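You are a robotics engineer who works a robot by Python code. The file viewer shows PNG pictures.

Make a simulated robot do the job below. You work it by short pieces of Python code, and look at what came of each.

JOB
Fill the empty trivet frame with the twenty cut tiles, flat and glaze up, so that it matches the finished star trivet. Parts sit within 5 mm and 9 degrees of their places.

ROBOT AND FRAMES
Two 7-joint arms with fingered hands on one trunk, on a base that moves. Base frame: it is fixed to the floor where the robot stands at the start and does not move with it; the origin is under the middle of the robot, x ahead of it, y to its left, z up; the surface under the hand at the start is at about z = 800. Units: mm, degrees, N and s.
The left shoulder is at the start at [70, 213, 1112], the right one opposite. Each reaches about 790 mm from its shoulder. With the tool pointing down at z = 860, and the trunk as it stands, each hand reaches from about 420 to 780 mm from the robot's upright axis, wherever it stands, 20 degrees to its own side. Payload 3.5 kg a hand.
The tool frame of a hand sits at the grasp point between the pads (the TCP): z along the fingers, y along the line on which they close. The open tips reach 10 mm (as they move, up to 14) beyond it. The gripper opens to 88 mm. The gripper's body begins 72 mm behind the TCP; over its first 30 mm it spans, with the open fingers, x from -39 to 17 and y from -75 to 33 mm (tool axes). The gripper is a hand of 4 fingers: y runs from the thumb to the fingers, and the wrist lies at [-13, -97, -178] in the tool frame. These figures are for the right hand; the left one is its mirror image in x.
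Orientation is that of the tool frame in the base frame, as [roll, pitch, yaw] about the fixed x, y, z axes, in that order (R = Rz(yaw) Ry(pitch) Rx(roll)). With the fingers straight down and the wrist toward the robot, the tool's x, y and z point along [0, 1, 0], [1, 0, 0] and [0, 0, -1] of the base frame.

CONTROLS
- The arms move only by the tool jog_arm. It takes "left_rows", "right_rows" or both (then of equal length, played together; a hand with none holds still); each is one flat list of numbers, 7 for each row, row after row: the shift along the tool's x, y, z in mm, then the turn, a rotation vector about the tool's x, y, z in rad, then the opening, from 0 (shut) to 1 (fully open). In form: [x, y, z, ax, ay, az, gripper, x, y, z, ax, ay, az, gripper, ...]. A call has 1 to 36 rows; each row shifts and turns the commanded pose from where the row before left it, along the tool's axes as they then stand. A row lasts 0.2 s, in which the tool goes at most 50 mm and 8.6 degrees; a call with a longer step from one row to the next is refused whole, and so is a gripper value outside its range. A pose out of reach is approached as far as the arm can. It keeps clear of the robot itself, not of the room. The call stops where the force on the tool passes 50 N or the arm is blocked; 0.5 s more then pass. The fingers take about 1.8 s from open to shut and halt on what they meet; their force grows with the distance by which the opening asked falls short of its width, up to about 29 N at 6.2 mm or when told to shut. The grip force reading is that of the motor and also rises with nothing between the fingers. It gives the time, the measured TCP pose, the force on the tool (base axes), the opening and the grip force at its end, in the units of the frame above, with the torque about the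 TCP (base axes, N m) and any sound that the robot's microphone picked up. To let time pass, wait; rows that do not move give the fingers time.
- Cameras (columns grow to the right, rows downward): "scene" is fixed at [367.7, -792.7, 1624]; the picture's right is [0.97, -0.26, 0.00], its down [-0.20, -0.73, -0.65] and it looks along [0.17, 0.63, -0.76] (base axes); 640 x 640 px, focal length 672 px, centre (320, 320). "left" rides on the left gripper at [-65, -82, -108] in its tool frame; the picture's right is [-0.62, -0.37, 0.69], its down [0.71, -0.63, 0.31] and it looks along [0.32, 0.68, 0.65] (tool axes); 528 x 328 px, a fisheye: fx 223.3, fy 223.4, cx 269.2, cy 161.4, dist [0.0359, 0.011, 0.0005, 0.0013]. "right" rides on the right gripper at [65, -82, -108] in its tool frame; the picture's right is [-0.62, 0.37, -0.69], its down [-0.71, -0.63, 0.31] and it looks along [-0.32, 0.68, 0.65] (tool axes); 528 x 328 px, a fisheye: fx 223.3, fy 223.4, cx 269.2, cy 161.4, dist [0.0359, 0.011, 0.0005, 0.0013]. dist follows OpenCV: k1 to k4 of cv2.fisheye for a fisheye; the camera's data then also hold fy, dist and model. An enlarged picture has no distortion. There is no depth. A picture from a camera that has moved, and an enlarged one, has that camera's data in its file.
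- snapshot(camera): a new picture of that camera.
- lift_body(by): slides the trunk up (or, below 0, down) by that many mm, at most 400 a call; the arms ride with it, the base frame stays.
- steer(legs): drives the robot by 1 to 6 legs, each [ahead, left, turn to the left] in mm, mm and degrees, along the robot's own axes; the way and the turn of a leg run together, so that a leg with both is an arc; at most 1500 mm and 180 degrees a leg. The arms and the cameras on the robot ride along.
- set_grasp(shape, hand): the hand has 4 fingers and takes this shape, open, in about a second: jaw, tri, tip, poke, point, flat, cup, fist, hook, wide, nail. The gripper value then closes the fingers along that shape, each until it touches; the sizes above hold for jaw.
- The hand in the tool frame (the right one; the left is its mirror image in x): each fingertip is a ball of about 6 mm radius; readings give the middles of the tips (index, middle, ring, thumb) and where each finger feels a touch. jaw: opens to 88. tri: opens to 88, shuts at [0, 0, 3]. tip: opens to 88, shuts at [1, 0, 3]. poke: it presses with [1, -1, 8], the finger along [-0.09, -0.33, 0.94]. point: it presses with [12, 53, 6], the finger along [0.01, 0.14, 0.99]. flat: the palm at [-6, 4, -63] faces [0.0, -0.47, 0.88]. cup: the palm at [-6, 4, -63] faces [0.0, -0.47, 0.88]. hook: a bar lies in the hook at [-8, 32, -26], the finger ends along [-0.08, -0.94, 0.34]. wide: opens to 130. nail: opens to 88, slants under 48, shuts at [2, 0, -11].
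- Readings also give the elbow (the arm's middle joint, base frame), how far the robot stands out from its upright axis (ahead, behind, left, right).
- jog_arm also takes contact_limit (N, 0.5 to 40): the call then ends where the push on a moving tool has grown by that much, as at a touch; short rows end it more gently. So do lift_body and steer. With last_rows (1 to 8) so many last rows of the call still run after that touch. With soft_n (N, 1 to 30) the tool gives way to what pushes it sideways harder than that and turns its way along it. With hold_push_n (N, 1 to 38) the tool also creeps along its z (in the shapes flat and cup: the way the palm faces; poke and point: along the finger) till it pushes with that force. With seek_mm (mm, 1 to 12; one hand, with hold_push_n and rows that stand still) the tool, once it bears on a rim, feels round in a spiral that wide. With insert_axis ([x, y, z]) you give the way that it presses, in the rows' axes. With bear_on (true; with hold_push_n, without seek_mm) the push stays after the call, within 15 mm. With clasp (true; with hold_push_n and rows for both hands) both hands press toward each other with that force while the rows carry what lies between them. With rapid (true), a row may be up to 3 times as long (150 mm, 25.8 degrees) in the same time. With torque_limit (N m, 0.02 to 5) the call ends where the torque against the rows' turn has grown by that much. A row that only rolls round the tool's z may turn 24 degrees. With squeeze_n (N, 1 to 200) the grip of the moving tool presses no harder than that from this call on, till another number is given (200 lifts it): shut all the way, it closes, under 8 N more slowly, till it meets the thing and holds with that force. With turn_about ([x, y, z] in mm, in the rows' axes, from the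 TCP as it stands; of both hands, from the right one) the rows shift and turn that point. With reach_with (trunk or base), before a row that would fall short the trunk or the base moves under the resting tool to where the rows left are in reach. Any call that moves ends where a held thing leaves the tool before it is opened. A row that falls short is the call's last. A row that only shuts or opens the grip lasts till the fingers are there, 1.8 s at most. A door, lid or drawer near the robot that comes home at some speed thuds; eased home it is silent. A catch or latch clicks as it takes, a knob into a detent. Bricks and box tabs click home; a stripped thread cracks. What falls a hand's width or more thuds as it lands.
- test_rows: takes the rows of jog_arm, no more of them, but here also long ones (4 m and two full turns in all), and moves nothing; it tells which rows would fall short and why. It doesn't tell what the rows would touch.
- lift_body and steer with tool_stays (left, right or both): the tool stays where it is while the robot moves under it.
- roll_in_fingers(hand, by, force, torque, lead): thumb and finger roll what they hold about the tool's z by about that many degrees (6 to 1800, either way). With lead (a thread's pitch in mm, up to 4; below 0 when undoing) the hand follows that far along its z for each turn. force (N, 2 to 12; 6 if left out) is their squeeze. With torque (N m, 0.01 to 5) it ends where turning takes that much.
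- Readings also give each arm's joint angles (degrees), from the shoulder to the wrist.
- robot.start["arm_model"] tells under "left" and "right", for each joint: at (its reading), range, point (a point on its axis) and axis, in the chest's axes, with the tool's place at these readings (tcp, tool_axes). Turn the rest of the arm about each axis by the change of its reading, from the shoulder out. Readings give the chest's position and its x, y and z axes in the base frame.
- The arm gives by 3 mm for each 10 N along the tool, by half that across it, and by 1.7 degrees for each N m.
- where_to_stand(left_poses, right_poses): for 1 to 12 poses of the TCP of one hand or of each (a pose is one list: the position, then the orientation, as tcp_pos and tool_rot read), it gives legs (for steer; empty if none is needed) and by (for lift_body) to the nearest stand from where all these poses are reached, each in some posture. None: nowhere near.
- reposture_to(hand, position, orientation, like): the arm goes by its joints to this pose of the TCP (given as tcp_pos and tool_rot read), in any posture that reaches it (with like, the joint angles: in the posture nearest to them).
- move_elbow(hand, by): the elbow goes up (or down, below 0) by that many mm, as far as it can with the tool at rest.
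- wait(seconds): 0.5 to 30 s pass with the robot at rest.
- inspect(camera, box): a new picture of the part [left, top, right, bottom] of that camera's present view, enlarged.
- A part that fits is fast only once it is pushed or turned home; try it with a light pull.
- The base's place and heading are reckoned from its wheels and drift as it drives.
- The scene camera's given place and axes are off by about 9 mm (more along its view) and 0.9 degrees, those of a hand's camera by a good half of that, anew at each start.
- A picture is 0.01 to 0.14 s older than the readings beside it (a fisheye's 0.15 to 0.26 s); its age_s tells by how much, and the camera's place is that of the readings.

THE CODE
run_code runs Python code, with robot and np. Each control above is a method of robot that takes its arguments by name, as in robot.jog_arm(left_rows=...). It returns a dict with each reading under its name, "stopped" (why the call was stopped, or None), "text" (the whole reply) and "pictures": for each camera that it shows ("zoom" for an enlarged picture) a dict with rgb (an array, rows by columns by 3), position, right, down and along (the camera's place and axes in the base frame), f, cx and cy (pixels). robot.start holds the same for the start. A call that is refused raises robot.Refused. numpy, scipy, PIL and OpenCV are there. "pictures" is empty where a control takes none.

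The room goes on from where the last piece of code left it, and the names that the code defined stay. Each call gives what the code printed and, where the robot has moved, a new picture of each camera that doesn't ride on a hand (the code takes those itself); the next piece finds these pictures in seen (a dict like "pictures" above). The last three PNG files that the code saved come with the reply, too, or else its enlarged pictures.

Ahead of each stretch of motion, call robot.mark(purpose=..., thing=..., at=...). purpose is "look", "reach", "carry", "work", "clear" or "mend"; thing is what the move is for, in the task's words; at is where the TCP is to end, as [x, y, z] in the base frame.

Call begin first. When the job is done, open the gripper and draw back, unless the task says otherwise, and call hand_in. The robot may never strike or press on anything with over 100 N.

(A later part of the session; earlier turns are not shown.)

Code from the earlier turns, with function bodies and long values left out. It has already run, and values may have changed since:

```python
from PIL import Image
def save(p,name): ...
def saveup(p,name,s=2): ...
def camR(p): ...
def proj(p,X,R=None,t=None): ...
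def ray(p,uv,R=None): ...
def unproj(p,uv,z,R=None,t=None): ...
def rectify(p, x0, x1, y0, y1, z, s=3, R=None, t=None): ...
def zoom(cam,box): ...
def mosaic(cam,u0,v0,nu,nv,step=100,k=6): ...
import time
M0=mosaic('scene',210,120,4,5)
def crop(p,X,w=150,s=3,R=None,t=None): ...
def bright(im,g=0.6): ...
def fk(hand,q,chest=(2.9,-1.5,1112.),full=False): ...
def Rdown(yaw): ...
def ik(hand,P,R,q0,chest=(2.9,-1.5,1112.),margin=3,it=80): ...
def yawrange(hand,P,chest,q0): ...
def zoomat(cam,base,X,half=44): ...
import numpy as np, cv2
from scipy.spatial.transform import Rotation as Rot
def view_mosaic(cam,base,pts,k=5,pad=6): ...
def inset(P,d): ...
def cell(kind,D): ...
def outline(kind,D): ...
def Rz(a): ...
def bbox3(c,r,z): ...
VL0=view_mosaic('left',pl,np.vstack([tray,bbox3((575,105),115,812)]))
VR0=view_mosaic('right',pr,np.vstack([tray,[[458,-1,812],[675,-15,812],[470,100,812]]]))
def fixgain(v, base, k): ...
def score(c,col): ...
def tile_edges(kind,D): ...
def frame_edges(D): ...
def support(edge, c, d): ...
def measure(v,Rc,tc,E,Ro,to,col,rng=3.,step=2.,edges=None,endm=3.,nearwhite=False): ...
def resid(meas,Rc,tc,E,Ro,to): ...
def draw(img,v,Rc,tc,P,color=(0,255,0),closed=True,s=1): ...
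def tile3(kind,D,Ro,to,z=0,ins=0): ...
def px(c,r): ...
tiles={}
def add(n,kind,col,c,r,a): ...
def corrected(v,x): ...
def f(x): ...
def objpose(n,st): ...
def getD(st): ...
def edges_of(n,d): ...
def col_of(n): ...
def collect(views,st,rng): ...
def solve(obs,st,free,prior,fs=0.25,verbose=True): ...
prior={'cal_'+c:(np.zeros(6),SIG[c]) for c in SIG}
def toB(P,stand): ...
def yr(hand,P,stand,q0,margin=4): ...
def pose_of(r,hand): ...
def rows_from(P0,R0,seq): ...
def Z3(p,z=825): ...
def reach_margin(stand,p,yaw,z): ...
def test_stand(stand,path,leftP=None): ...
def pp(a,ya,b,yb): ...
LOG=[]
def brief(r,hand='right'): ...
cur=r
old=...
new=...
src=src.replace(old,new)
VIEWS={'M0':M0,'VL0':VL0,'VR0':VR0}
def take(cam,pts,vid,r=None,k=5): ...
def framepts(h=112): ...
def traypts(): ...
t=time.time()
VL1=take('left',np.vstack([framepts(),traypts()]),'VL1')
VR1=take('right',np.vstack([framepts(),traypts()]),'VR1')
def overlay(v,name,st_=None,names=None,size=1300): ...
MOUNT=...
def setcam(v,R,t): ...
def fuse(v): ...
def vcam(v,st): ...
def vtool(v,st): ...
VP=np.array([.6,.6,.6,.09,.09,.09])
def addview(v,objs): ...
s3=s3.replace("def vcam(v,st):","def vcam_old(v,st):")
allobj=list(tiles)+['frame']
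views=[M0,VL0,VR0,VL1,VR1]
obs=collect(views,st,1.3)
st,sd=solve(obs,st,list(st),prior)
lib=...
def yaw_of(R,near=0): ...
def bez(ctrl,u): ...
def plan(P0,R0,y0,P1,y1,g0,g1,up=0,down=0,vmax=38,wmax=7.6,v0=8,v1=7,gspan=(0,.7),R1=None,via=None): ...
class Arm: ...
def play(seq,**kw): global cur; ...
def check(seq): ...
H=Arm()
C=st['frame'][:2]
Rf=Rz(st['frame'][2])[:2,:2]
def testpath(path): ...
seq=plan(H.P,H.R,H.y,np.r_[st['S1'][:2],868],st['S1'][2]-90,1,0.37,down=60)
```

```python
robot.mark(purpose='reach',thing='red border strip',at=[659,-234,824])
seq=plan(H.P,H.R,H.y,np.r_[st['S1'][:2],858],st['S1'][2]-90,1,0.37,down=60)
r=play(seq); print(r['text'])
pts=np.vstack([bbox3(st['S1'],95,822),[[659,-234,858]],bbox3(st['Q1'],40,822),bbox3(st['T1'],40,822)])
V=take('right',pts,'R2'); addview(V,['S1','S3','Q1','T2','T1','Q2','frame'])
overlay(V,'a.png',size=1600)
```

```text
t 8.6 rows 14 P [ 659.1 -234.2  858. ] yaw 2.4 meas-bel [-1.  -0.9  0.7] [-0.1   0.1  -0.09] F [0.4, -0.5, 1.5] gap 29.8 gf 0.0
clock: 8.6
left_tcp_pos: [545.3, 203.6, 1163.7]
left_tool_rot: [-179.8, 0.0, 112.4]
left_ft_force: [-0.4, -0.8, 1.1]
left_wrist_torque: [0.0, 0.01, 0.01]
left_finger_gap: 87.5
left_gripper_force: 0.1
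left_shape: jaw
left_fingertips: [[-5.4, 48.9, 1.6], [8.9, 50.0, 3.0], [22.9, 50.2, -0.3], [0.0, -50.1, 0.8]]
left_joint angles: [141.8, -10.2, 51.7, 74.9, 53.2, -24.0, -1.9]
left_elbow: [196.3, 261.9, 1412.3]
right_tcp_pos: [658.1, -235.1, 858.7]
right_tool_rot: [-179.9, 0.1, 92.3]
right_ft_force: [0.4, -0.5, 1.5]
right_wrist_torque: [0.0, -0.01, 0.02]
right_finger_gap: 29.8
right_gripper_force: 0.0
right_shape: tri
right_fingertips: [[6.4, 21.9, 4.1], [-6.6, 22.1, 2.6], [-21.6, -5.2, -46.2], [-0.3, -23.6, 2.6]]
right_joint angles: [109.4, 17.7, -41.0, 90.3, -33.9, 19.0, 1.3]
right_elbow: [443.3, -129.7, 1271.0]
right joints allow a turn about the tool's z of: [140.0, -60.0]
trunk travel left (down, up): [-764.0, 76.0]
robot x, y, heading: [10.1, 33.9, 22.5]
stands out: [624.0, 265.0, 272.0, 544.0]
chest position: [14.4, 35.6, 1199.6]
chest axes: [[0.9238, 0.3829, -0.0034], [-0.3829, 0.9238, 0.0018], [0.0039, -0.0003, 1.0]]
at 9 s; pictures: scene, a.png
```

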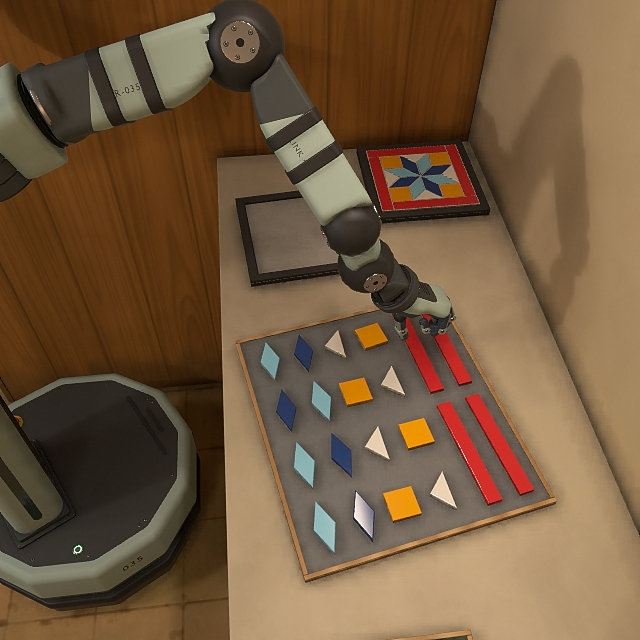

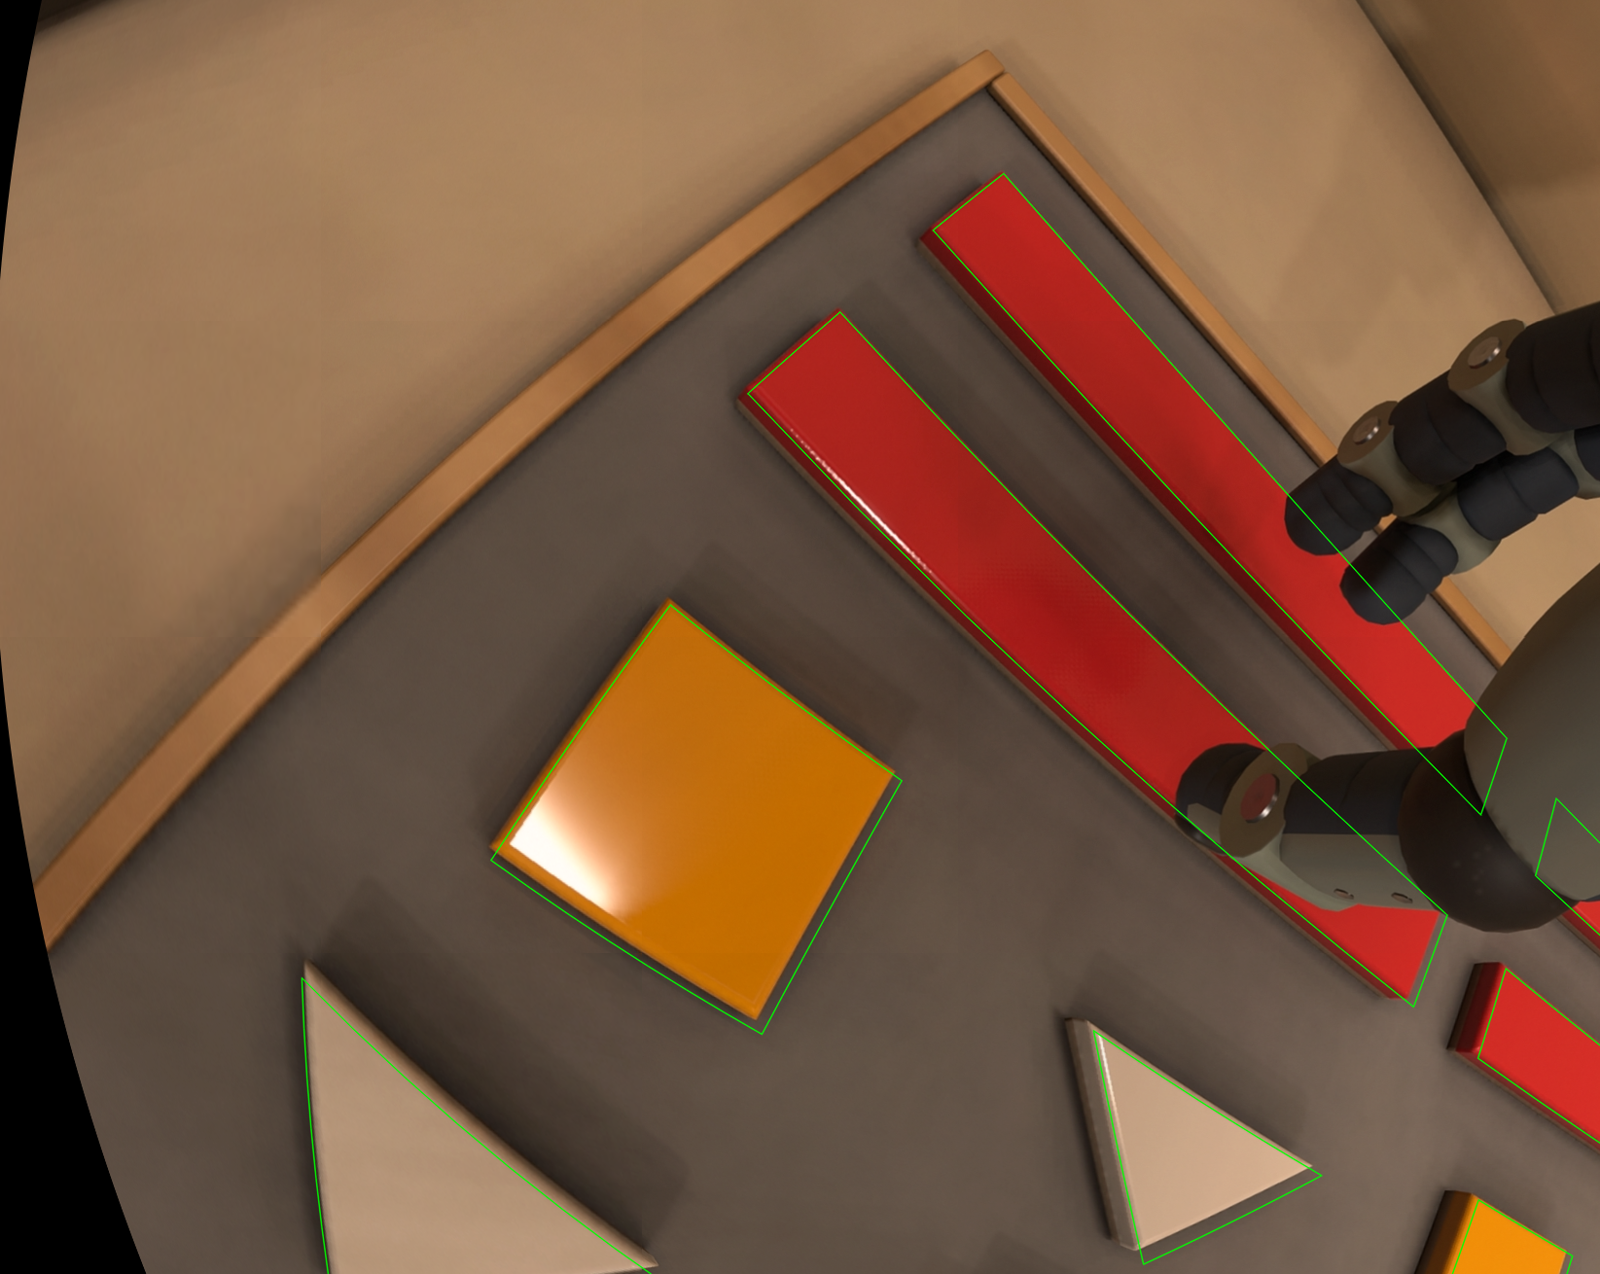

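```python
V['objs']=['S1','S3','Q1','T2','T1','Q2','S2','S4']
k='v_R2'
for rng in (3,1.5):
    ob=collect([V],st,rng); st,_=solve(ob,st,[k],{k:(np.zeros(6),np.array([10,10,10,.5,.5,.5]))},fs=max(.25,rng/5))
print(st[k])
views=[M0,VL0,VR0,VL1,VR1,V]
obs=collect(views,st,1.3)
for i in range(2): st,sd=solve(obs,st,list(st),prior,fs=1. if i==0 else .25,verbose=i==1)
for k in st:
    if k not in tiles or k=='S1': print(k,st[k],sd[k])
def drawball(im,v,Rc,tc,c,r=6,color=(0,255,255),s=1):
    d=c-tc; d/=np.linalg.norm(d); a=np.cross(d,[0,0,1.]); a/=np.linalg.norm(a); b=np.cross(d,a)
    th=np.linspace(0,2*np.pi,40)[:,None]
    uv=proj(v,c+r*(np.cos(th)*a+np.sin(th)*b),Rc,tc)*s-.5
    cv2.polylines(im,[np.round(uv*16).astype('int32')],False,color,1,cv2.LINE_AA,4)
def showtips(v,Pt,Rt,tips,name,half=330,s=1):
    im=v['rgb'].copy(); Rc,tc=vcam(v,st)
    if s!=1: im=cv2.resize(im,None,fx=s,fy=s,interpolation=cv2.INTER_CUBIC)
    for i in (0,1,3): drawball(im,v,Rc,tc,Pt+Rt@tips[i],s=s)
    u,w=(proj(v,Pt,Rc,tc)*s).astype(int)
    u0,w0=max(u-half,0),max(w-half,0); print(name,'origin',u0,w0)
    Image.fromarray(bright(im[w0:w+half,u0:u+half],.7)).save(name)
Pt,Rt=vtool(V,st); print(Pt)
showtips(V,Pt,Rt,V['tips'],'a.png',560,2)
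Sv=take('scene',bbox3(Pt,40,850),'S2')
showtips(Sv,Pt,Rt,V['tips'],'b.png',500,3)
```

```text
R2 289 mad 0.08 out 0.02
R2 297 mad 0.07 out 0.01
[-0.99 -0.88  2.14  0.01  0.28  0.04]
M0 1562 mad 0.06 out 0.02
VL0 1005 mad 0.09 out 0.04
VR0 1371 mad 0.15 out 0.01
VL1 171 mad 0.04 out 0.00
VR1 1359 mad 0.14 out 0.02
R2 297 mad 0.08 out 0.01
S1 [ 661.4  -234.35   92.41] [1.81 1.67 0.17]
frame [554.58  64.04  -2.93] [2.24 1.89 0.17]
top [818.94] [2.97]
floor [815.36] [2.98]
dims [ 39.95  21.73   1.04   1.19   3.21  90.75 106.35   5.05] [0.08 0.06 0.05 0.31 0.19 0.19 0.24 0.21]
cal_scene [-4.24  3.84 -4.75 -0.8  -0.18 -0.64] [2.08 2.2  2.78 0.04 0.11 0.13]
cal_left [-1.35 -2.8  -9.82  0.1  -0.12 -0.37] [2.28 2.13 2.81 0.14 0.1  0.13]
cal_right [-4.04 -0.29  3.86  0.24 -0.35  0.06] [2.23 1.75 2.51 0.13 0.08 0.12]
v_VL0 [-0.21 -0.06  0.76 -0.04  0.   -0.01] [0.55 0.54 0.47 0.08 0.08 0.07]
v_VR0 [ 0.16  0.23 -0.67  0.   -0.03 -0.01] [0.54 0.53 0.4  0.06 0.06 0.07]
v_VL1 [ 0.19  0.07 -0.64  0.03  0.    0.03] [0.55 0.54 0.47 0.08 0.08 0.07]
v_VR1 [-0.13 -0.18  0.32  0.02 -0.03  0.  ] [0.51 0.5  0.46 0.06 0.06 0.06]
odo [-0.55  1.96  0.28] [1.06 1.17 0.07]
v_R2 [ 0.02 -0.05  0.24  0.    0.07  0.02] [0.53 0.54 0.52 0.07 0.08 0.06]
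[ 658.43 -234.75  858.67]
a.png origin 2137 833
b.png origin 333 0
at 9 s; pictures: a.png, b.png
```

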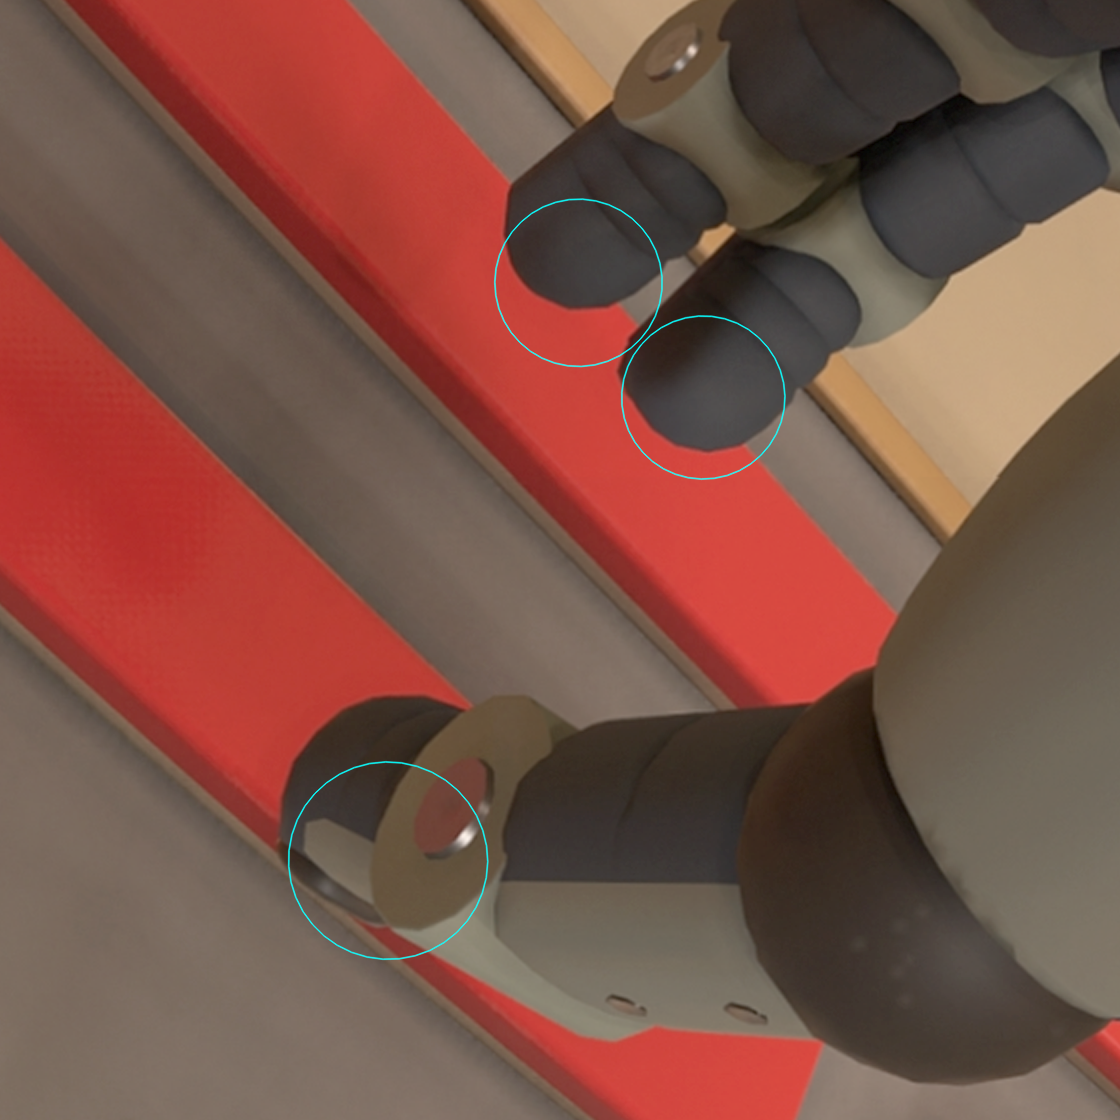

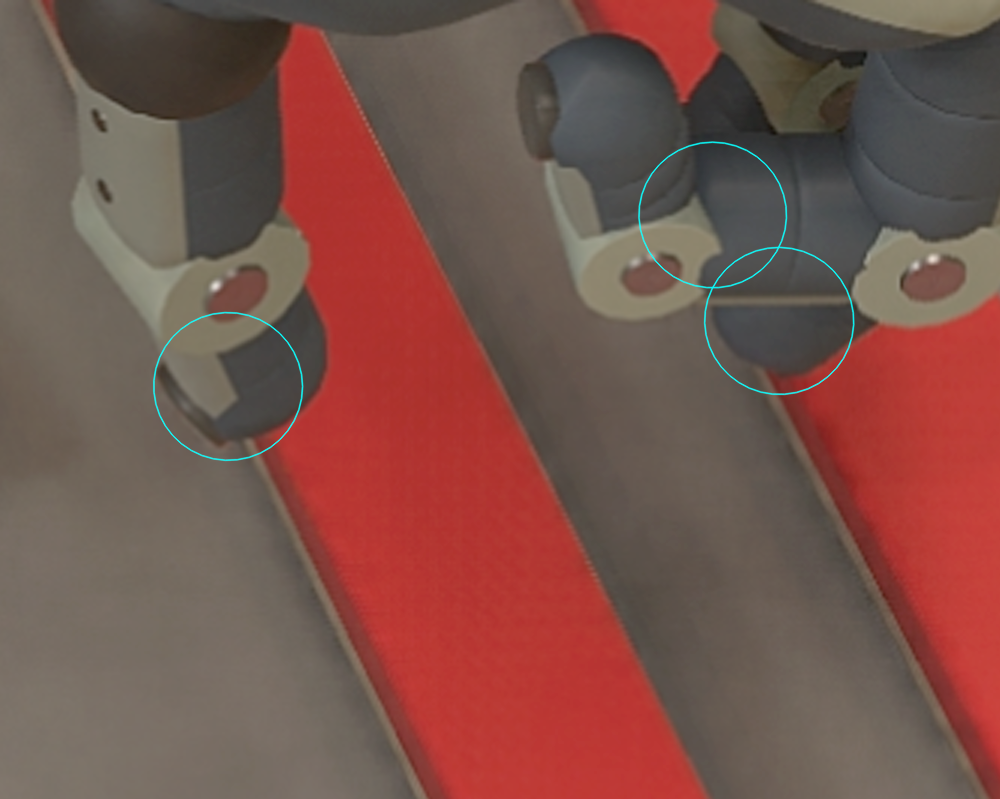

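```python
s3=open('lib3.py').read()
s3=s3.replace("def solve(obs,st,free,prior,fs=0.25,verbose=True):","def solve(obs,st,free,prior,fs=0.25,verbose=True,extra=()):")
s3=s3.replace("        for f_ in free:\n            mu,sg","""        for fun,dp in extra:
            dp=[f_ for f_ in dp if f_ in idx]
            if not dp: continue
            r=fun(s); cols=np.concatenate([np.arange(k)[idx[f_]] for f_ in dp]); J=[]
            for c in cols:
                x2=x.copy(); x2[c]+=1e-3; J.append((fun(unpack(x2))-r)/1e-3)
            J=np.array(J).T; H[np.ix_(cols,cols)]+=J.T@J; g[cols]+=J.T@r
        for f_ in free:
            mu,sg""")
open('lib3.py','w').write(s3); exec(s3)
EXTRA=[]
def ballobs(vc,vt,tip,uv,sig=.7):
    d0=ray(vc,np.array(uv,float),np.eye(3))
    def fun(s):
        Rc,tc=vcam(vc,s); Pt,Rt=vtool(vt,s); X=Rc.T@(Pt+Rt@tip-tc)
        return np.cross(d0,X)/sig
    EXTRA.append((fun,['cal_'+vc['cam'],'v_'+vt['id']]+([] if vc['cam']==vt['cam'] else ['cal_'+vt['cam']])))
tp=np.array([[6.8,22,3.2],[-6.8,22,3.0],[0,0,0],[0,-23.4,2.8]])
for i,uv in((0,(585,228)),(1,(701,370)),(3,(392,810))): ballobs(V,V,tp[i],((uv[0]+2137)/2,(uv[1]+833)/2))
for i,uv in((1,(783,302)),(3,(245,355))): ballobs(Sv,V,tp[i],((uv[0]+333)/3,uv[1]/3),.8)
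st,sd=solve(obs,st,list(st),prior,extra=EXTRA)
for k in st:
    if k not in tiles or k=='S1': print(k,st[k],sd[k])
print([f(st) for f,_ in EXTRA]); print(vtool(V,st)[0],H.P)
```

```text
M0 1562 mad 0.06 out 0.03
VL0 1005 mad 0.09 out 0.04
VR0 1371 mad 0.15 out 0.02
VL1 171 mad 0.04 out 0.00
VR1 1359 mad 0.14 out 0.02
R2 297 mad 0.08 out 0.01
S1 [ 660.08 -236.32   92.43] [0.67 0.61 0.16]
frame [553.15  61.97  -2.9 ] [1.12 0.86 0.16]
top [818.1] [0.85]
floor [814.52] [0.87]
dims [ 39.94  21.71   1.03   1.19   3.22  90.73 106.33   5.04] [0.08 0.06 0.05 0.31 0.19 0.19 0.23 0.21]
cal_scene [-4.65  6.32 -5.32 -0.79 -0.2  -0.66] [1.7  0.85 1.7  0.04 0.1  0.12]
cal_left [  0.88  -2.49 -11.02   0.07  -0.11  -0.38] [1.12 1.21 1.09 0.13 0.1  0.13]
cal_right [-4.14  2.38  3.9   0.25 -0.36  0.04] [0.43 0.47 0.72 0.12 0.08 0.11]
v_VL0 [-0.18 -0.15  0.74 -0.05 -0.01 -0.01] [0.54 0.54 0.47 0.08 0.08 0.07]
v_VR0 [ 0.19  0.29 -0.67 -0.   -0.03 -0.01] [0.54 0.53 0.4  0.06 0.06 0.07]
v_VL1 [ 0.11  0.1  -0.67  0.04  0.01  0.03] [0.55 0.54 0.47 0.08 0.08 0.07]
v_VR1 [-0.38  0.    0.32  0.03 -0.02  0.  ] [0.46 0.46 0.45 0.06 0.06 0.06]
odo [0.05 1.56 0.28] [0.93 1.02 0.07]
v_R2 [ 0.34 -0.17  0.29 -0.    0.06  0.02] [0.48 0.5  0.52 0.07 0.08 0.06]
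[array([-1.02,  0.15,  0.01]), array([ 0.4 ,  0.17, -0.05]), array([-0.36, -0.52,  0.14]), array([ 0.38,  0.76, -0.08]), array([-0.15, -0.37,  0.03])]
[ 658.74 -234.87  858.71] [ 659.1 -234.2  858. ]
at 9 s; pictures: none, as the robot has not moved
```

```python
H.P,H.R=vtool(V,st); H.y=yaw_of(H.R,H.y)
p=st['S1']; G=np.r_[p[:2],821.]
robot.mark(purpose='reach',thing='red border strip',at=[float(a) for a in G])
r=play(plan(H.P,H.R,H.y,G,p[2]-90,H.g,H.g,down=15,v1=4))
r=play([(H.P,H.R,0.)],squeeze_n=8)
print(r['text'])
V=take('right',np.vstack([bbox3(st['S1'],90,820),bbox3(st['Q1'],35,820),bbox3(st['T2'],35,820)]),'R3'); addview(V,['S3','Q1','T2','Q2','T1'])
overlay(V,'a.png',size=1600)
```

```text
t 9.8 rows 4 P [ 660.08 -236.32  821.  ] yaw 2.4 meas-bel [-1.18  0.22  0.7 ] [-0.1   0.1  -0.13] F [0.3, -0.7, 0.0] gap 29.8 gf 0.0
t 10.9 rows 1 P [ 660.08 -236.32  821.  ] yaw 2.4 meas-bel [-1.68  0.12  0.5 ] [-0.1   0.1  -0.13] F [-0.8, 0.1, 2.3] gap 14.0 gf 6.6
clock: 10.9
left_tcp_pos: [545.2, 203.6, 1163.8]
left_tool_rot: [-179.8, 0.0, 112.4]
left_ft_force: [0.4, -0.6, 0.0]
left_mean force: [-0.27, 0.12, 0.01]
left_wrist_torque: [-0.01, 0.0, -0.01]
left_finger_gap: 87.5
left_gripper_force: 0.1
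left_shape: jaw
left_fingertips: [[-5.4, 48.9, 1.6], [8.9, 50.0, 3.0], [22.9, 50.2, -0.3], [0.0, -50.1, 0.8]]
left_joint angles: [141.8, -10.2, 51.7, 74.9, 53.2, -24.0, -1.9]
left_elbow: [196.3, 261.9, 1412.3]
right_tcp_pos: [658.4, -236.2, 821.5]
right_tool_rot: [-179.9, 0.1, 92.3]
right_ft_force: [-0.8, 0.1, 2.3]
right_mean force: [0.1, 0.11, 0.61]
right_wrist_torque: [0.03, 0.0, -0.01]
right_finger_gap: 14.0
right_gripper_force: 6.6
right_shape: tri
right_fingertips: [[8.5, 13.4, 4.8], [-7.0, 13.8, 2.5], [-21.4, -6.4, -48.3], [-0.4, -14.9, 2.1]]
right_touch: [[7.2, 8.9, 5.1], [-7.4, 9.5, 5.7], -, [-0.3, -11.4, 4.6]]
right_joint angles: [103.4, 19.6, -37.4, 85.6, -31.8, 20.9, 2.6]
right_elbow: [449.8, -138.1, 1238.6]
right joints allow a turn about the tool's z of: [130.0, -50.0]
trunk travel left (down, up): [-764.0, 76.0]
robot x, y, heading: [10.1, 33.9, 22.5]
stands out: [624.0, 265.0, 273.0, 545.0]
chest position: [14.3, 35.6, 1199.6]
chest axes: [[0.9238, 0.3829, -0.0034], [-0.3829, 0.9238, 0.0017], [0.0038, -0.0003, 1.0]]
at 11 s; pictures: scene, a.png
```

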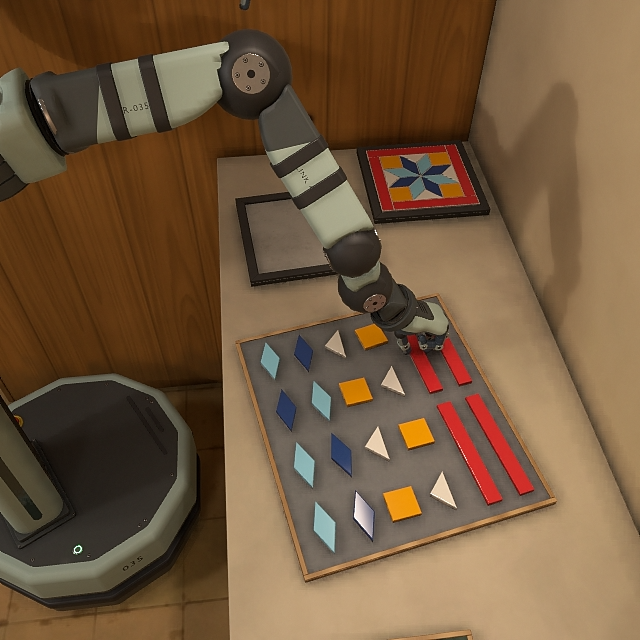

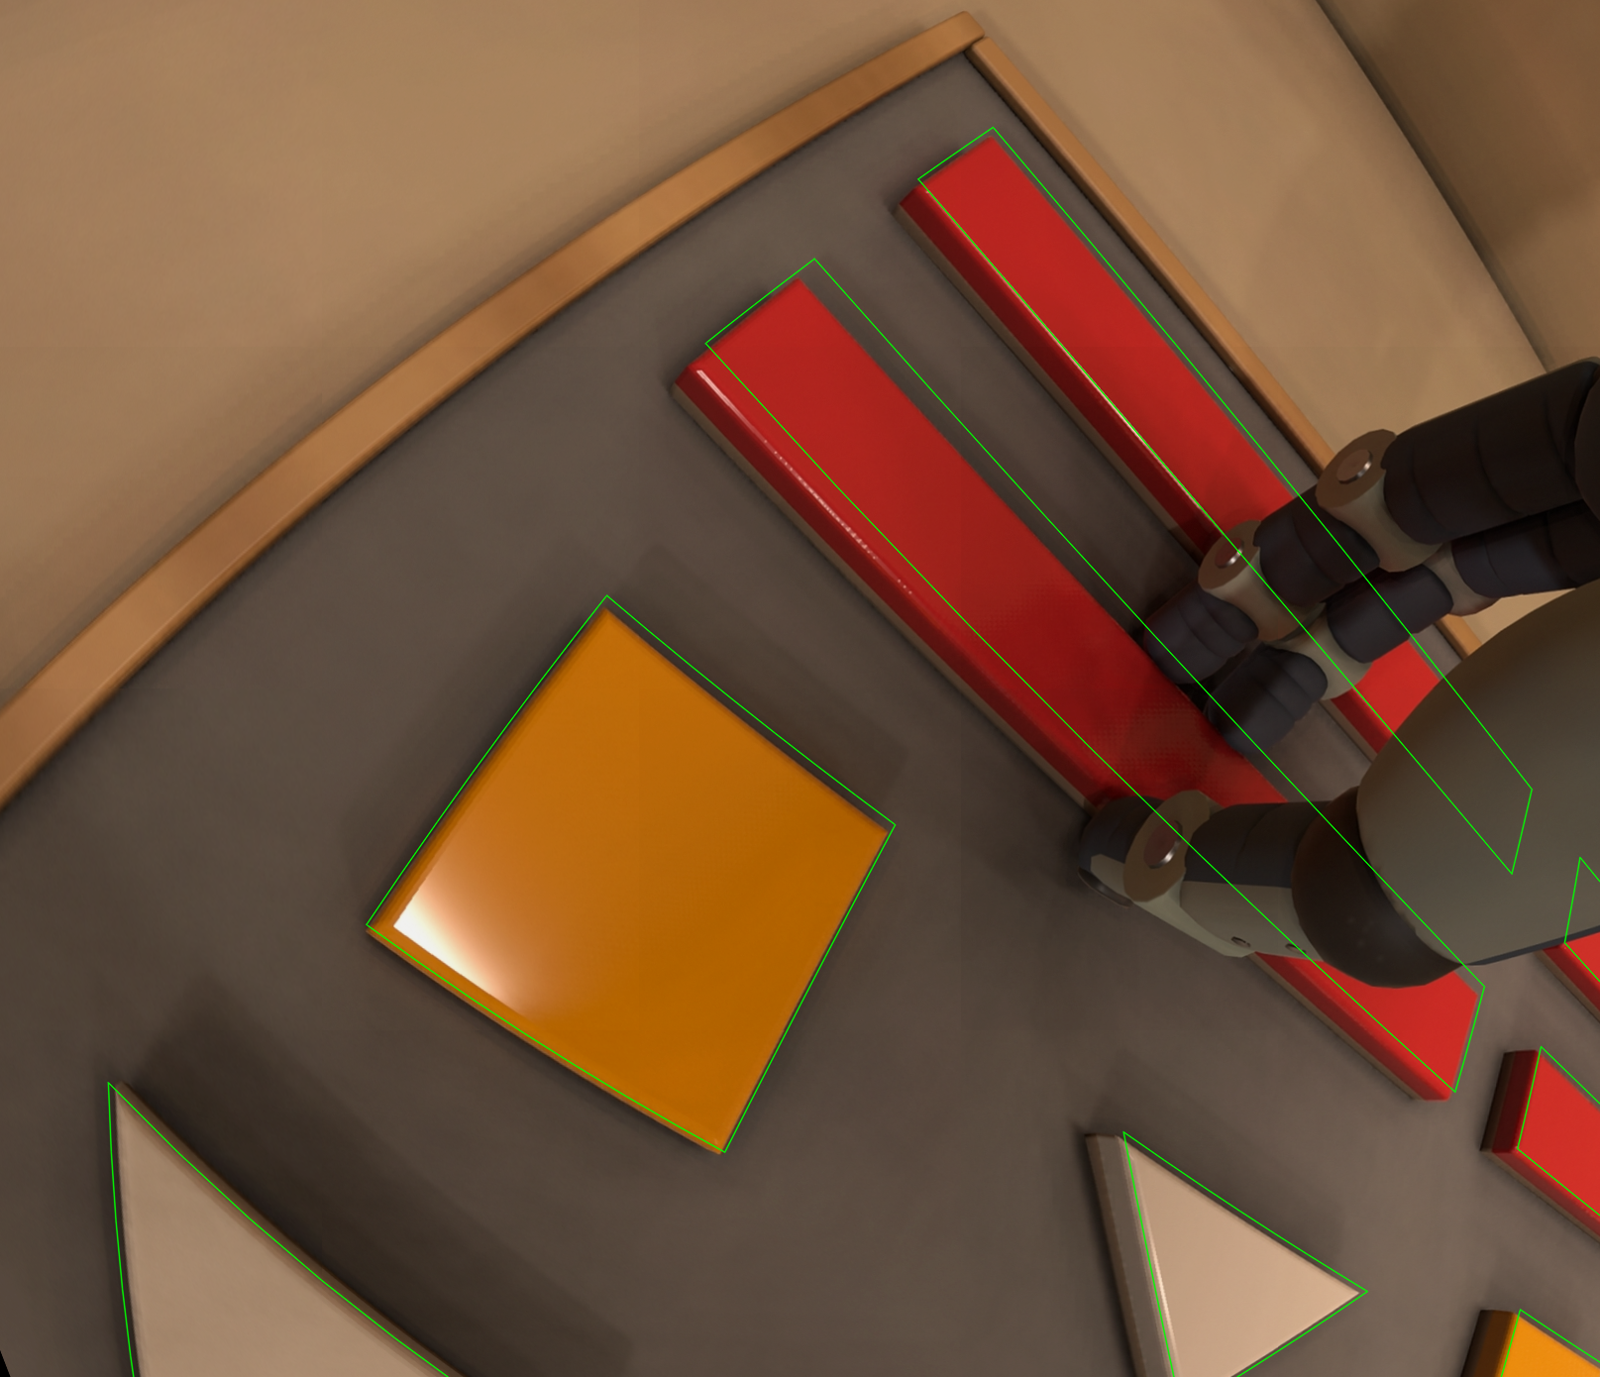

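```python
lib=r'''
def fit_view(v,rngs=(3,1.5,1.),verbose=True,pr=None):
    global st
    k='v_'+v['id']
    for rng in rngs:
        ob=collect([v],st,rng)
        if not ob: print('nothing seen'); break
        st,sd=solve(ob,st,[k],{k:(np.zeros(6),VP*1.5 if pr is None else pr)},fs=max(.2,rng/5),verbose=verbose and rng==rngs[-1])
    if ob: v['obs']=ob
    if verbose and ob: print('view',v['id'],st[k],'sd',sd[k],{n:sum(len(d) for _,d,_ in m) for _,n,m in ob})
    return vtool(v,st)
def fit_tile(n,vs,Ro,to,sig=(3,3,.7,1.5,1.5,3),rngs=(3,1.5,1.),verbose=True,edges=None,nearwhite=False):
    """6-dof pose of a tile's top face; sig: prior about the start pose (world x,y,z, turns about x,y,z)"""
    d=getD(st); E=tile_edges(tiles[n]['kind'],d); cams=[vcam(v,st) for v in vs]; x=np.zeros(6); sig=np.array(sig,float)
    def pose(x): return Rot.from_rotvec(x[3:],degrees=True).as_matrix()@Ro,to+x[:3]
    C=np.diag(sig**2); info=None
    for rng in rngs:
        R_,t_=pose(x); ms=[measure(v,Rc,tc,E,R_,t_,tiles[n]['col'],rng,step=1.5,edges=edges,nearwhite=nearwhite) for v,(Rc,tc) in zip(vs,cams)]
        if not any(ms): print('tile not seen'); break
        def f(x):
            R_,t_=pose(x); return np.concatenate([a for m,(Rc,tc) in zip(ms,cams) for a in resid(m,Rc,tc,E,R_,t_)])
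        for it in range(8):
            r=f(x); J=np.array([(f(x+1e-3*np.eye(6)[i])-r)/1e-3 for i in range(6)]).T
            sc=max(.2,rng/5)*(3 if it<2 else 1); w=1/(1+(r/sc)**2)/.4**2
            Hh=J.T@(J*w[:,None])+np.diag(1/sig**2); x=x-np.linalg.solve(Hh,J.T@(w*r)+x/sig**2)
        C=np.linalg.inv(Hh); R_,t_=pose(x)
        info=[[(i,len(dd),round(float(np.median(a)),2)) for (i,dd,_),a in zip(m,resid(m,Rc,tc,E,R_,t_))] for m,(Rc,tc) in zip(ms,cams)]
    if verbose: print('tile',n,'dx',x,'sd',np.sqrt(np.diag(C)),info)
    return pose(x)
def inhand(Pt,Rt,Ro,to): return Rt.T@Ro,Rt.T@(to-Pt)
def tilt(R): return Rot.from_matrix(R@Rz(np.degrees(np.arctan2(R[1,0],R[0,0]))).T).as_rotvec(degrees=True)[:2]
def ang(R): return np.degrees(np.arctan2(R[1,0],R[0,0]))
def show(v,name,items,size=1200,center=None,half=None,g=.75):
    im=bright(v['rgb'],g); Rc,tc=vcam(v,st); d=getD(st)
    for it in items:
        if it=='frame':
            Ro,to=objpose('frame',st); sq=np.array([[1,1,0],[1,-1,0],[-1,-1,0],[-1,1,0.]])
            draw(im,v,Rc,tc,sq*d['Hi']@Ro.T+to); draw(im,v,Rc,tc,(sq*d['Ho']+[0,0,d['h']])@Ro.T+to)
        else:
            n,Ro,to=(it,)+tuple(objpose(it,st)) if isinstance(it,str) else it[:3]
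            draw(im,v,Rc,tc,tile3(tiles[n]['kind'],d,Ro,to,-.35,.35),(0,255,0) if isinstance(it,str) else (it[3] if len(it)>3 else (0,255,255)))
    if center is not None:
        u,w=proj(v,center,Rc,tc).astype(int); im=im[max(w-half,0):w+half,max(u-half,0):u+half]
    I=Image.fromarray(im); I.thumbnail((size,size)); I.save(name)
'''
open('lib6.py','w').write(lib); exec(lib)
Pt,Rt=fit_view(V); print(Pt,Pt-H.P,Rot.from_matrix(Rt@H.R.T).as_rotvec(degrees=True))
Ro,to=objpose('S1',st)
Ro,to=fit_tile('S1',[V],Ro,to+[-2,0,0]); print(to,ang(Ro),tilt(Ro))
Rh,th=inhand(Pt,Rt,Ro,to); print('in hand',th)
show(V,'a.png',[('S1',Ro,to),'Q1','T2','S3'],size=1600)
Rc,tc=vcam(V,st)
Image.fromarray(bright(crop(V,np.r_[st['T2'][:2],815]+[5,15,0],150,4,Rc,tc))).save('b.png')
Image.fromarray(bright(crop(V,np.r_[st['S1'][:2],815]+[-12,70,0],150,4,Rc,tc),.5)).save('c.png')
```

```text
R3 170 mad 0.10 out 0.00
view R3 [0.22 0.6  2.01 0.03 0.14 0.02] sd [0.07 0.08 0.11 0.09 0.09 0.05] {'S3': 44, 'Q1': 76, 'T2': 38, 'T1': 12}
[ 658.82 -236.15  823.35] [-1.27  0.17  2.35] [-0.05  0.21 -0.1 ]
tile S1 dx [-0.17 -0.02  0.39  0.26 -0.77  0.69] sd [0.32 0.18 0.46 0.39 0.83 0.3 ] [[(0, 13, -0.0), (1, 23, -0.03), (2, 13, -0.01), (3, 21, -0.04)]]
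[ 657.91 -236.35  818.48] 93.12344907352563 [ 0.27 -0.77]
in hand [-0.15 -0.9   4.87]
at 11 s; pictures: a.png, b.png, c.png
```

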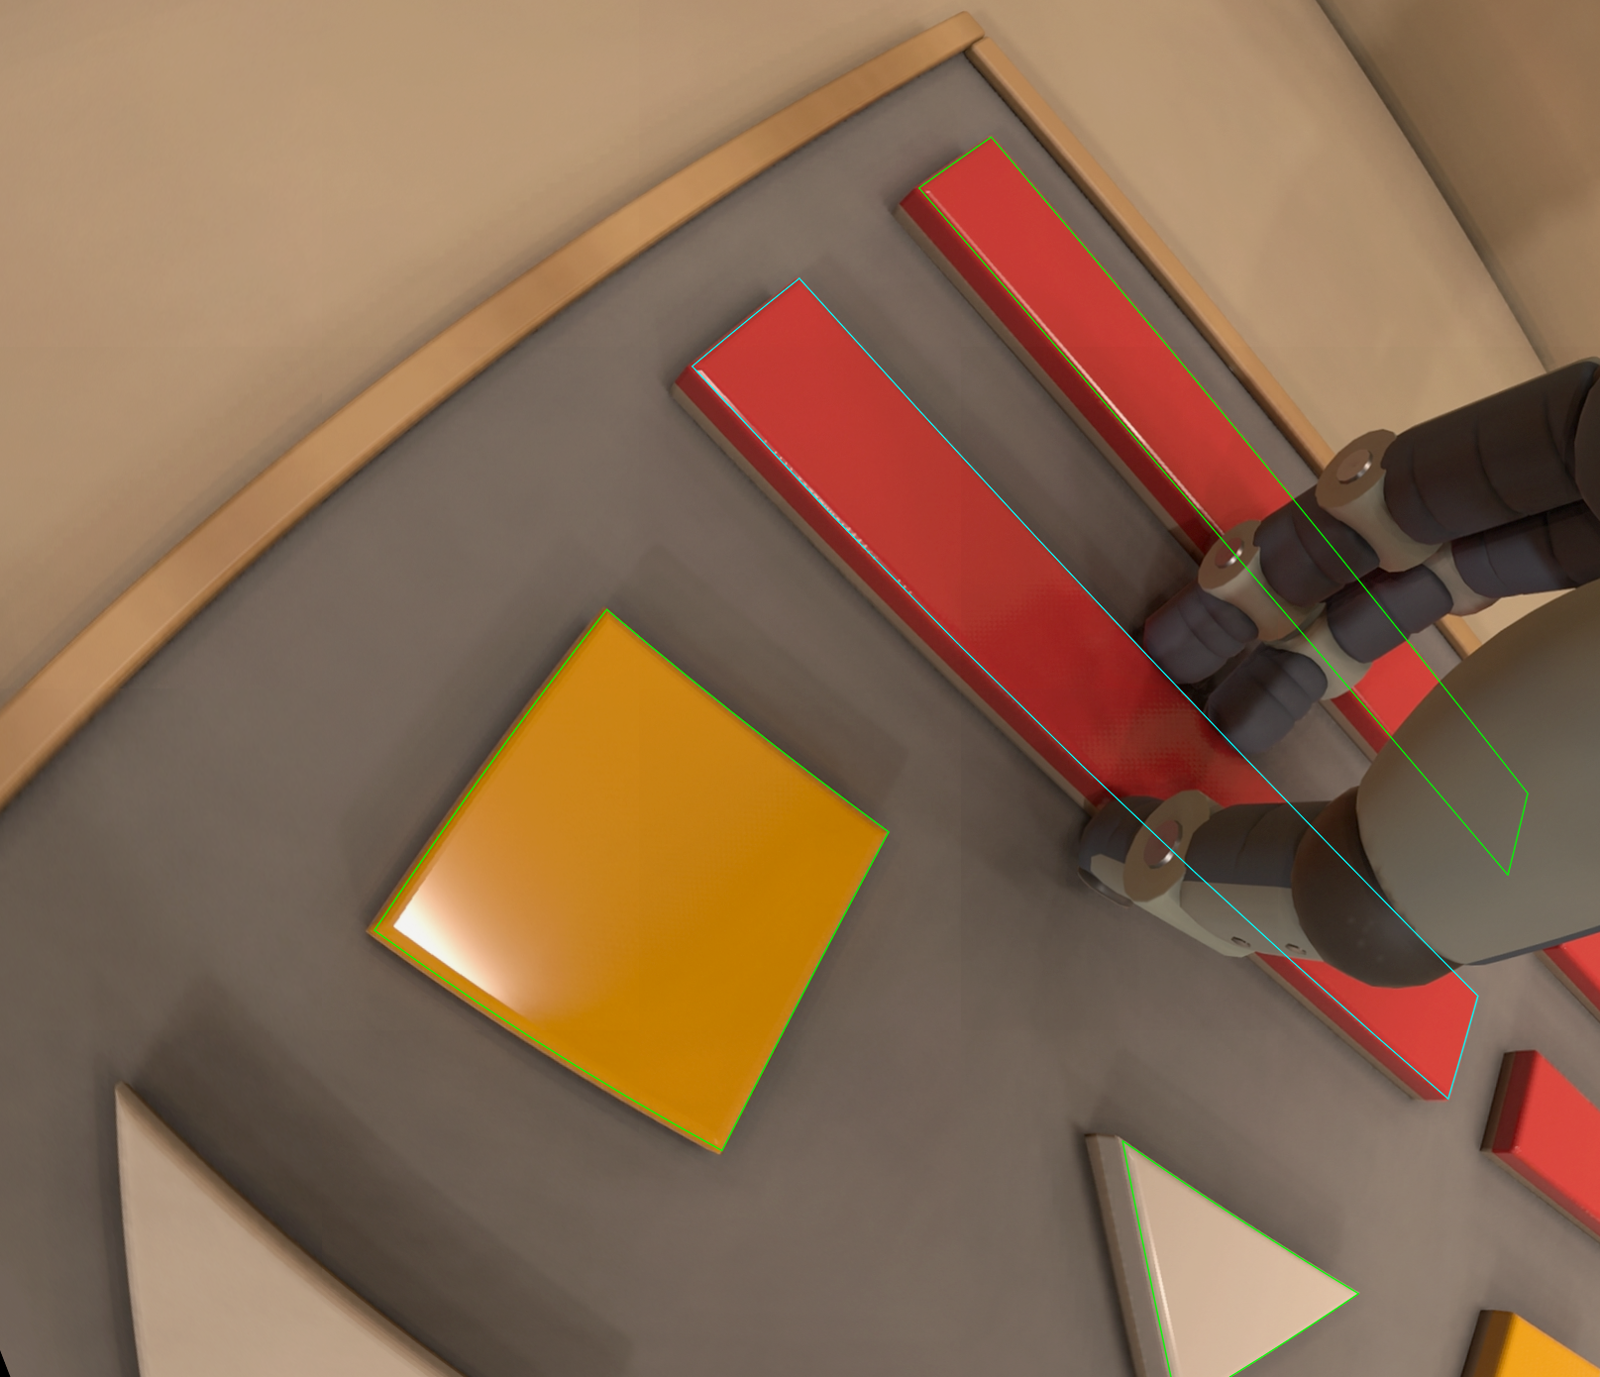

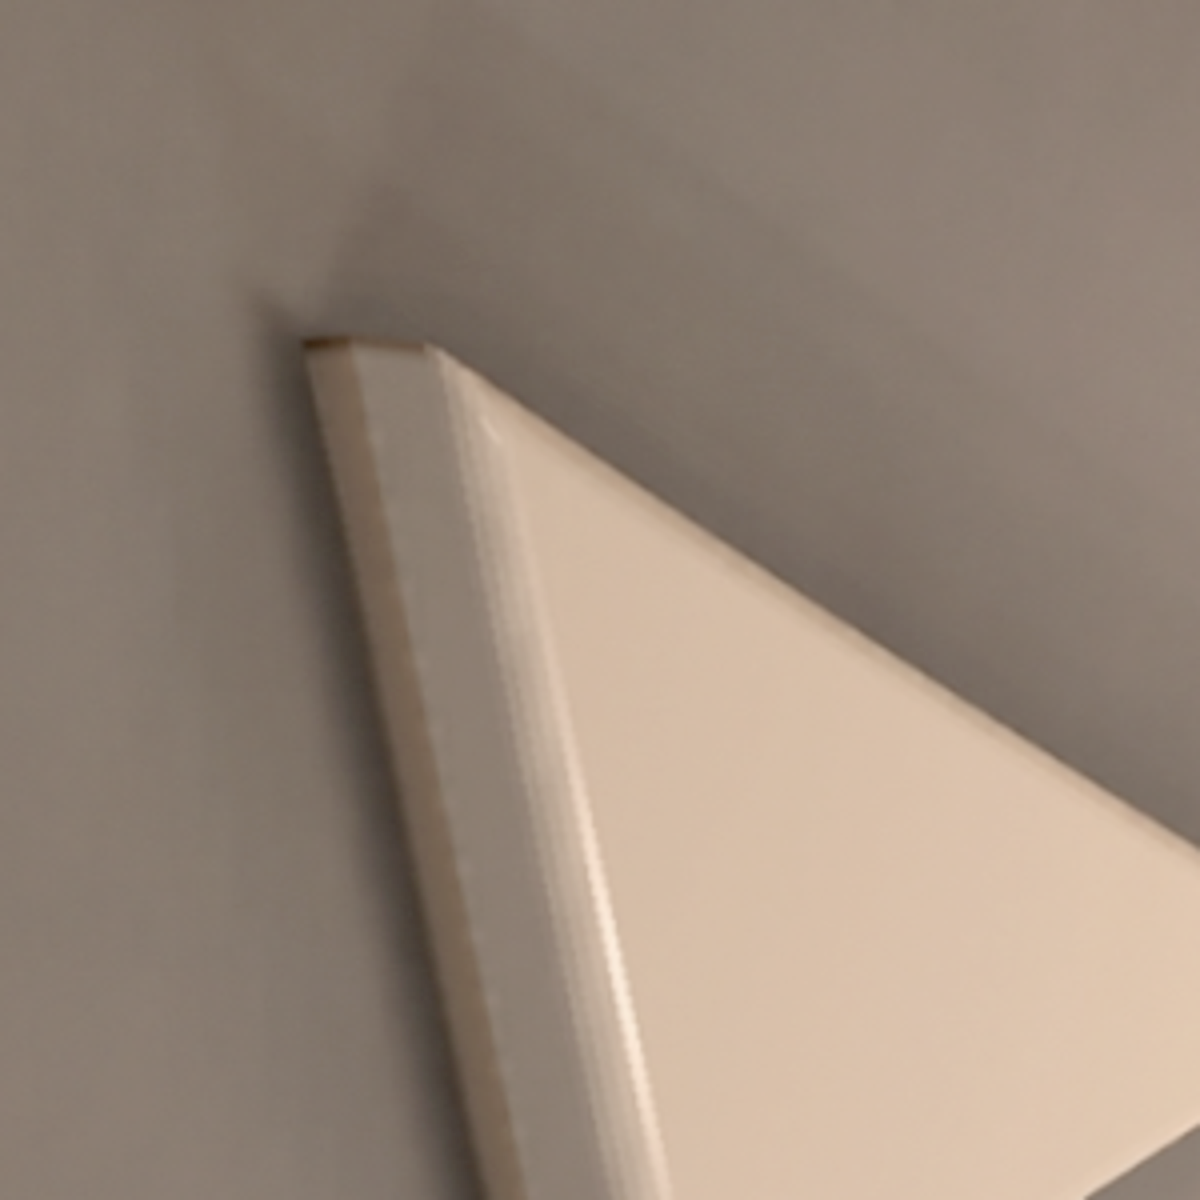

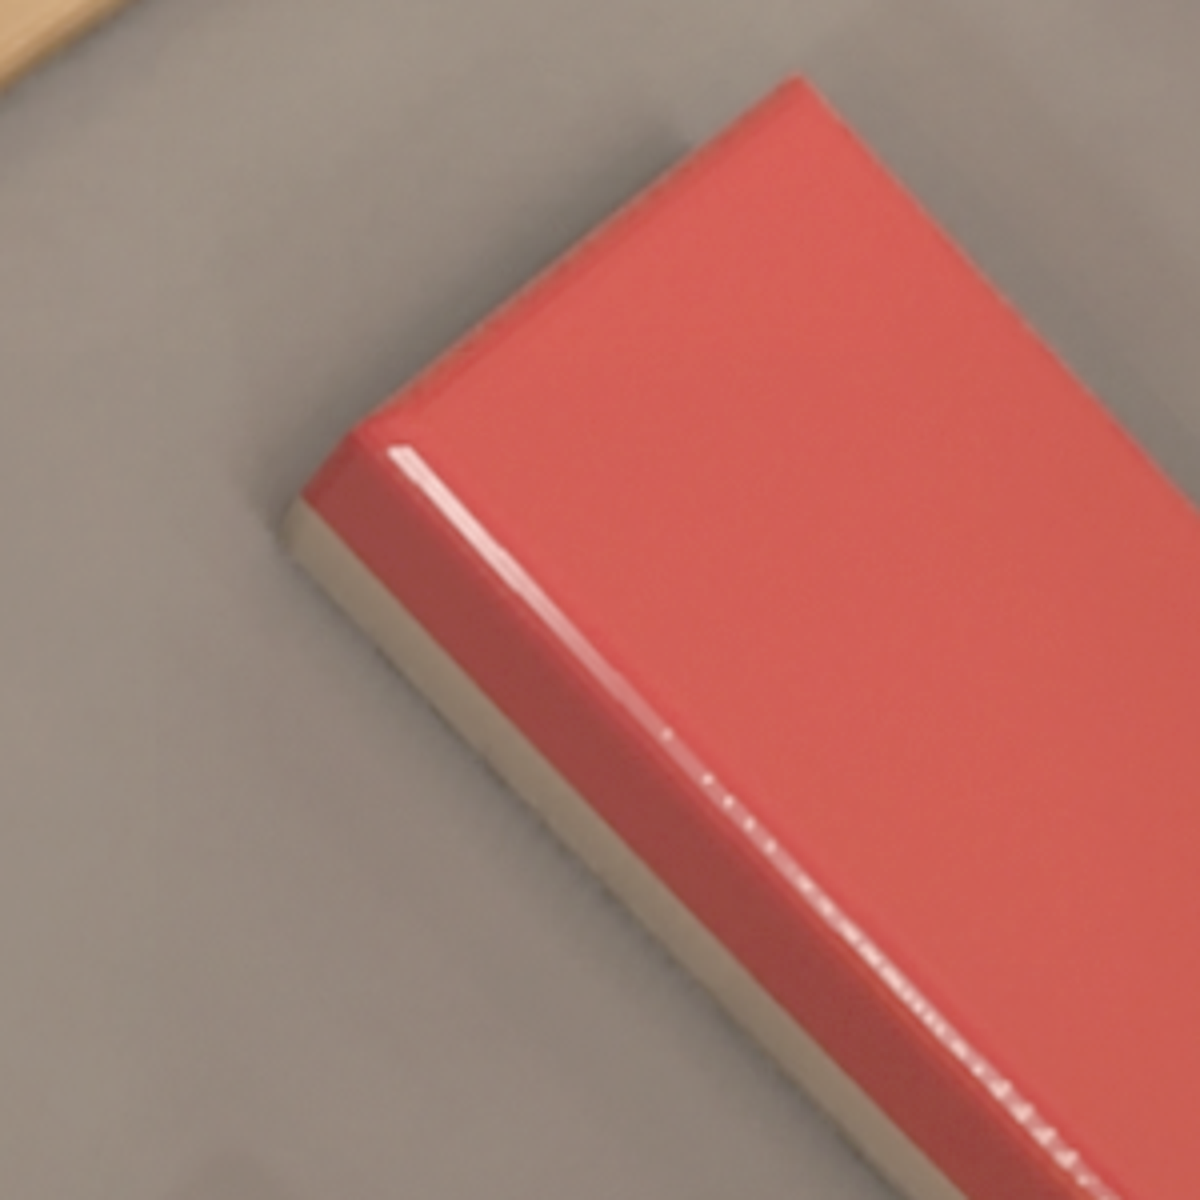

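```python
H.P,H.R=Pt,Rt; H.y=yaw_of(H.R,H.y)
robot.mark(purpose='carry',thing='red border strip',at=[632,69,830])
r=play(plan(H.P,H.R,H.y,H.P+[0,0,18],H.y,0,0,v0=4,v1=8,R1=H.R))
print(r['right_fingertips'],r.get('right_touch'))
def held_world(Pt,Rt): return Rt@Rh,Pt+Rt@th
V=take('right',np.vstack([bbox3(st['S1'],90,838),bbox3(st['Q1'],35,820),bbox3(st['T2'],35,820)]),'R4'); addview(V,['S3','Q1','T2','Q2','T1'])
Pt,Rt=fit_view(V); print(Pt,Pt-H.P,Rot.from_matrix(Rt@H.R.T).as_rotvec(degrees=True))
Ro,to=fit_tile('S1',[V],*held_world(Pt,Rt),sig=(1,1,1,3,3,2)); print(to,ang(Ro),tilt(Ro))
print('in hand',inhand(Pt,Rt,Ro,to)[1])
show(V,'a.png',[('S1',Ro,to),'Q1','T2','S3'],size=1200)
```

```text
t 12.0 stop stopped in row 2 (right hand): the held thing left the tool; the commanded pose is now the measured one P [658.2, -236.9, 833.9] rot [-179.9, 0.0, 92.4] F [0.0, -0.5, -0.3] gap 0.0 gf 0.1
[[6.6, 4.0, 3.8], [-7.4, 8.2, 4.1], [-21.1, -4.6, -46.5], [0.2, -7.6, 3.1]] None
R4 180 mad 0.10 out 0.00
view R4 [-1.    0.68  2.56 -0.03  0.2  -0.01] sd [0.07 0.08 0.11 0.1  0.09 0.05] {'S3': 46, 'Q1': 76, 'T2': 43, 'T1': 15}
[ 657.87 -235.98  836.89] [-0.33  0.92  2.99] [-0.03  0.16 -0.04]
tile S1 dx [-0.76 -1.38 -0.66  0.53 -0.27 -1.23] sd [0.85 0.4  0.93 2.25 2.99 1.47] [[(0, 3, 0.13), (1, 5, -0.24)]]
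[ 656.2  -237.56  831.38] 91.9263365839738 [ 0.79 -1.01]
in hand [-1.5  -1.7   5.53]
at 12 s; pictures: scene, a.png
```

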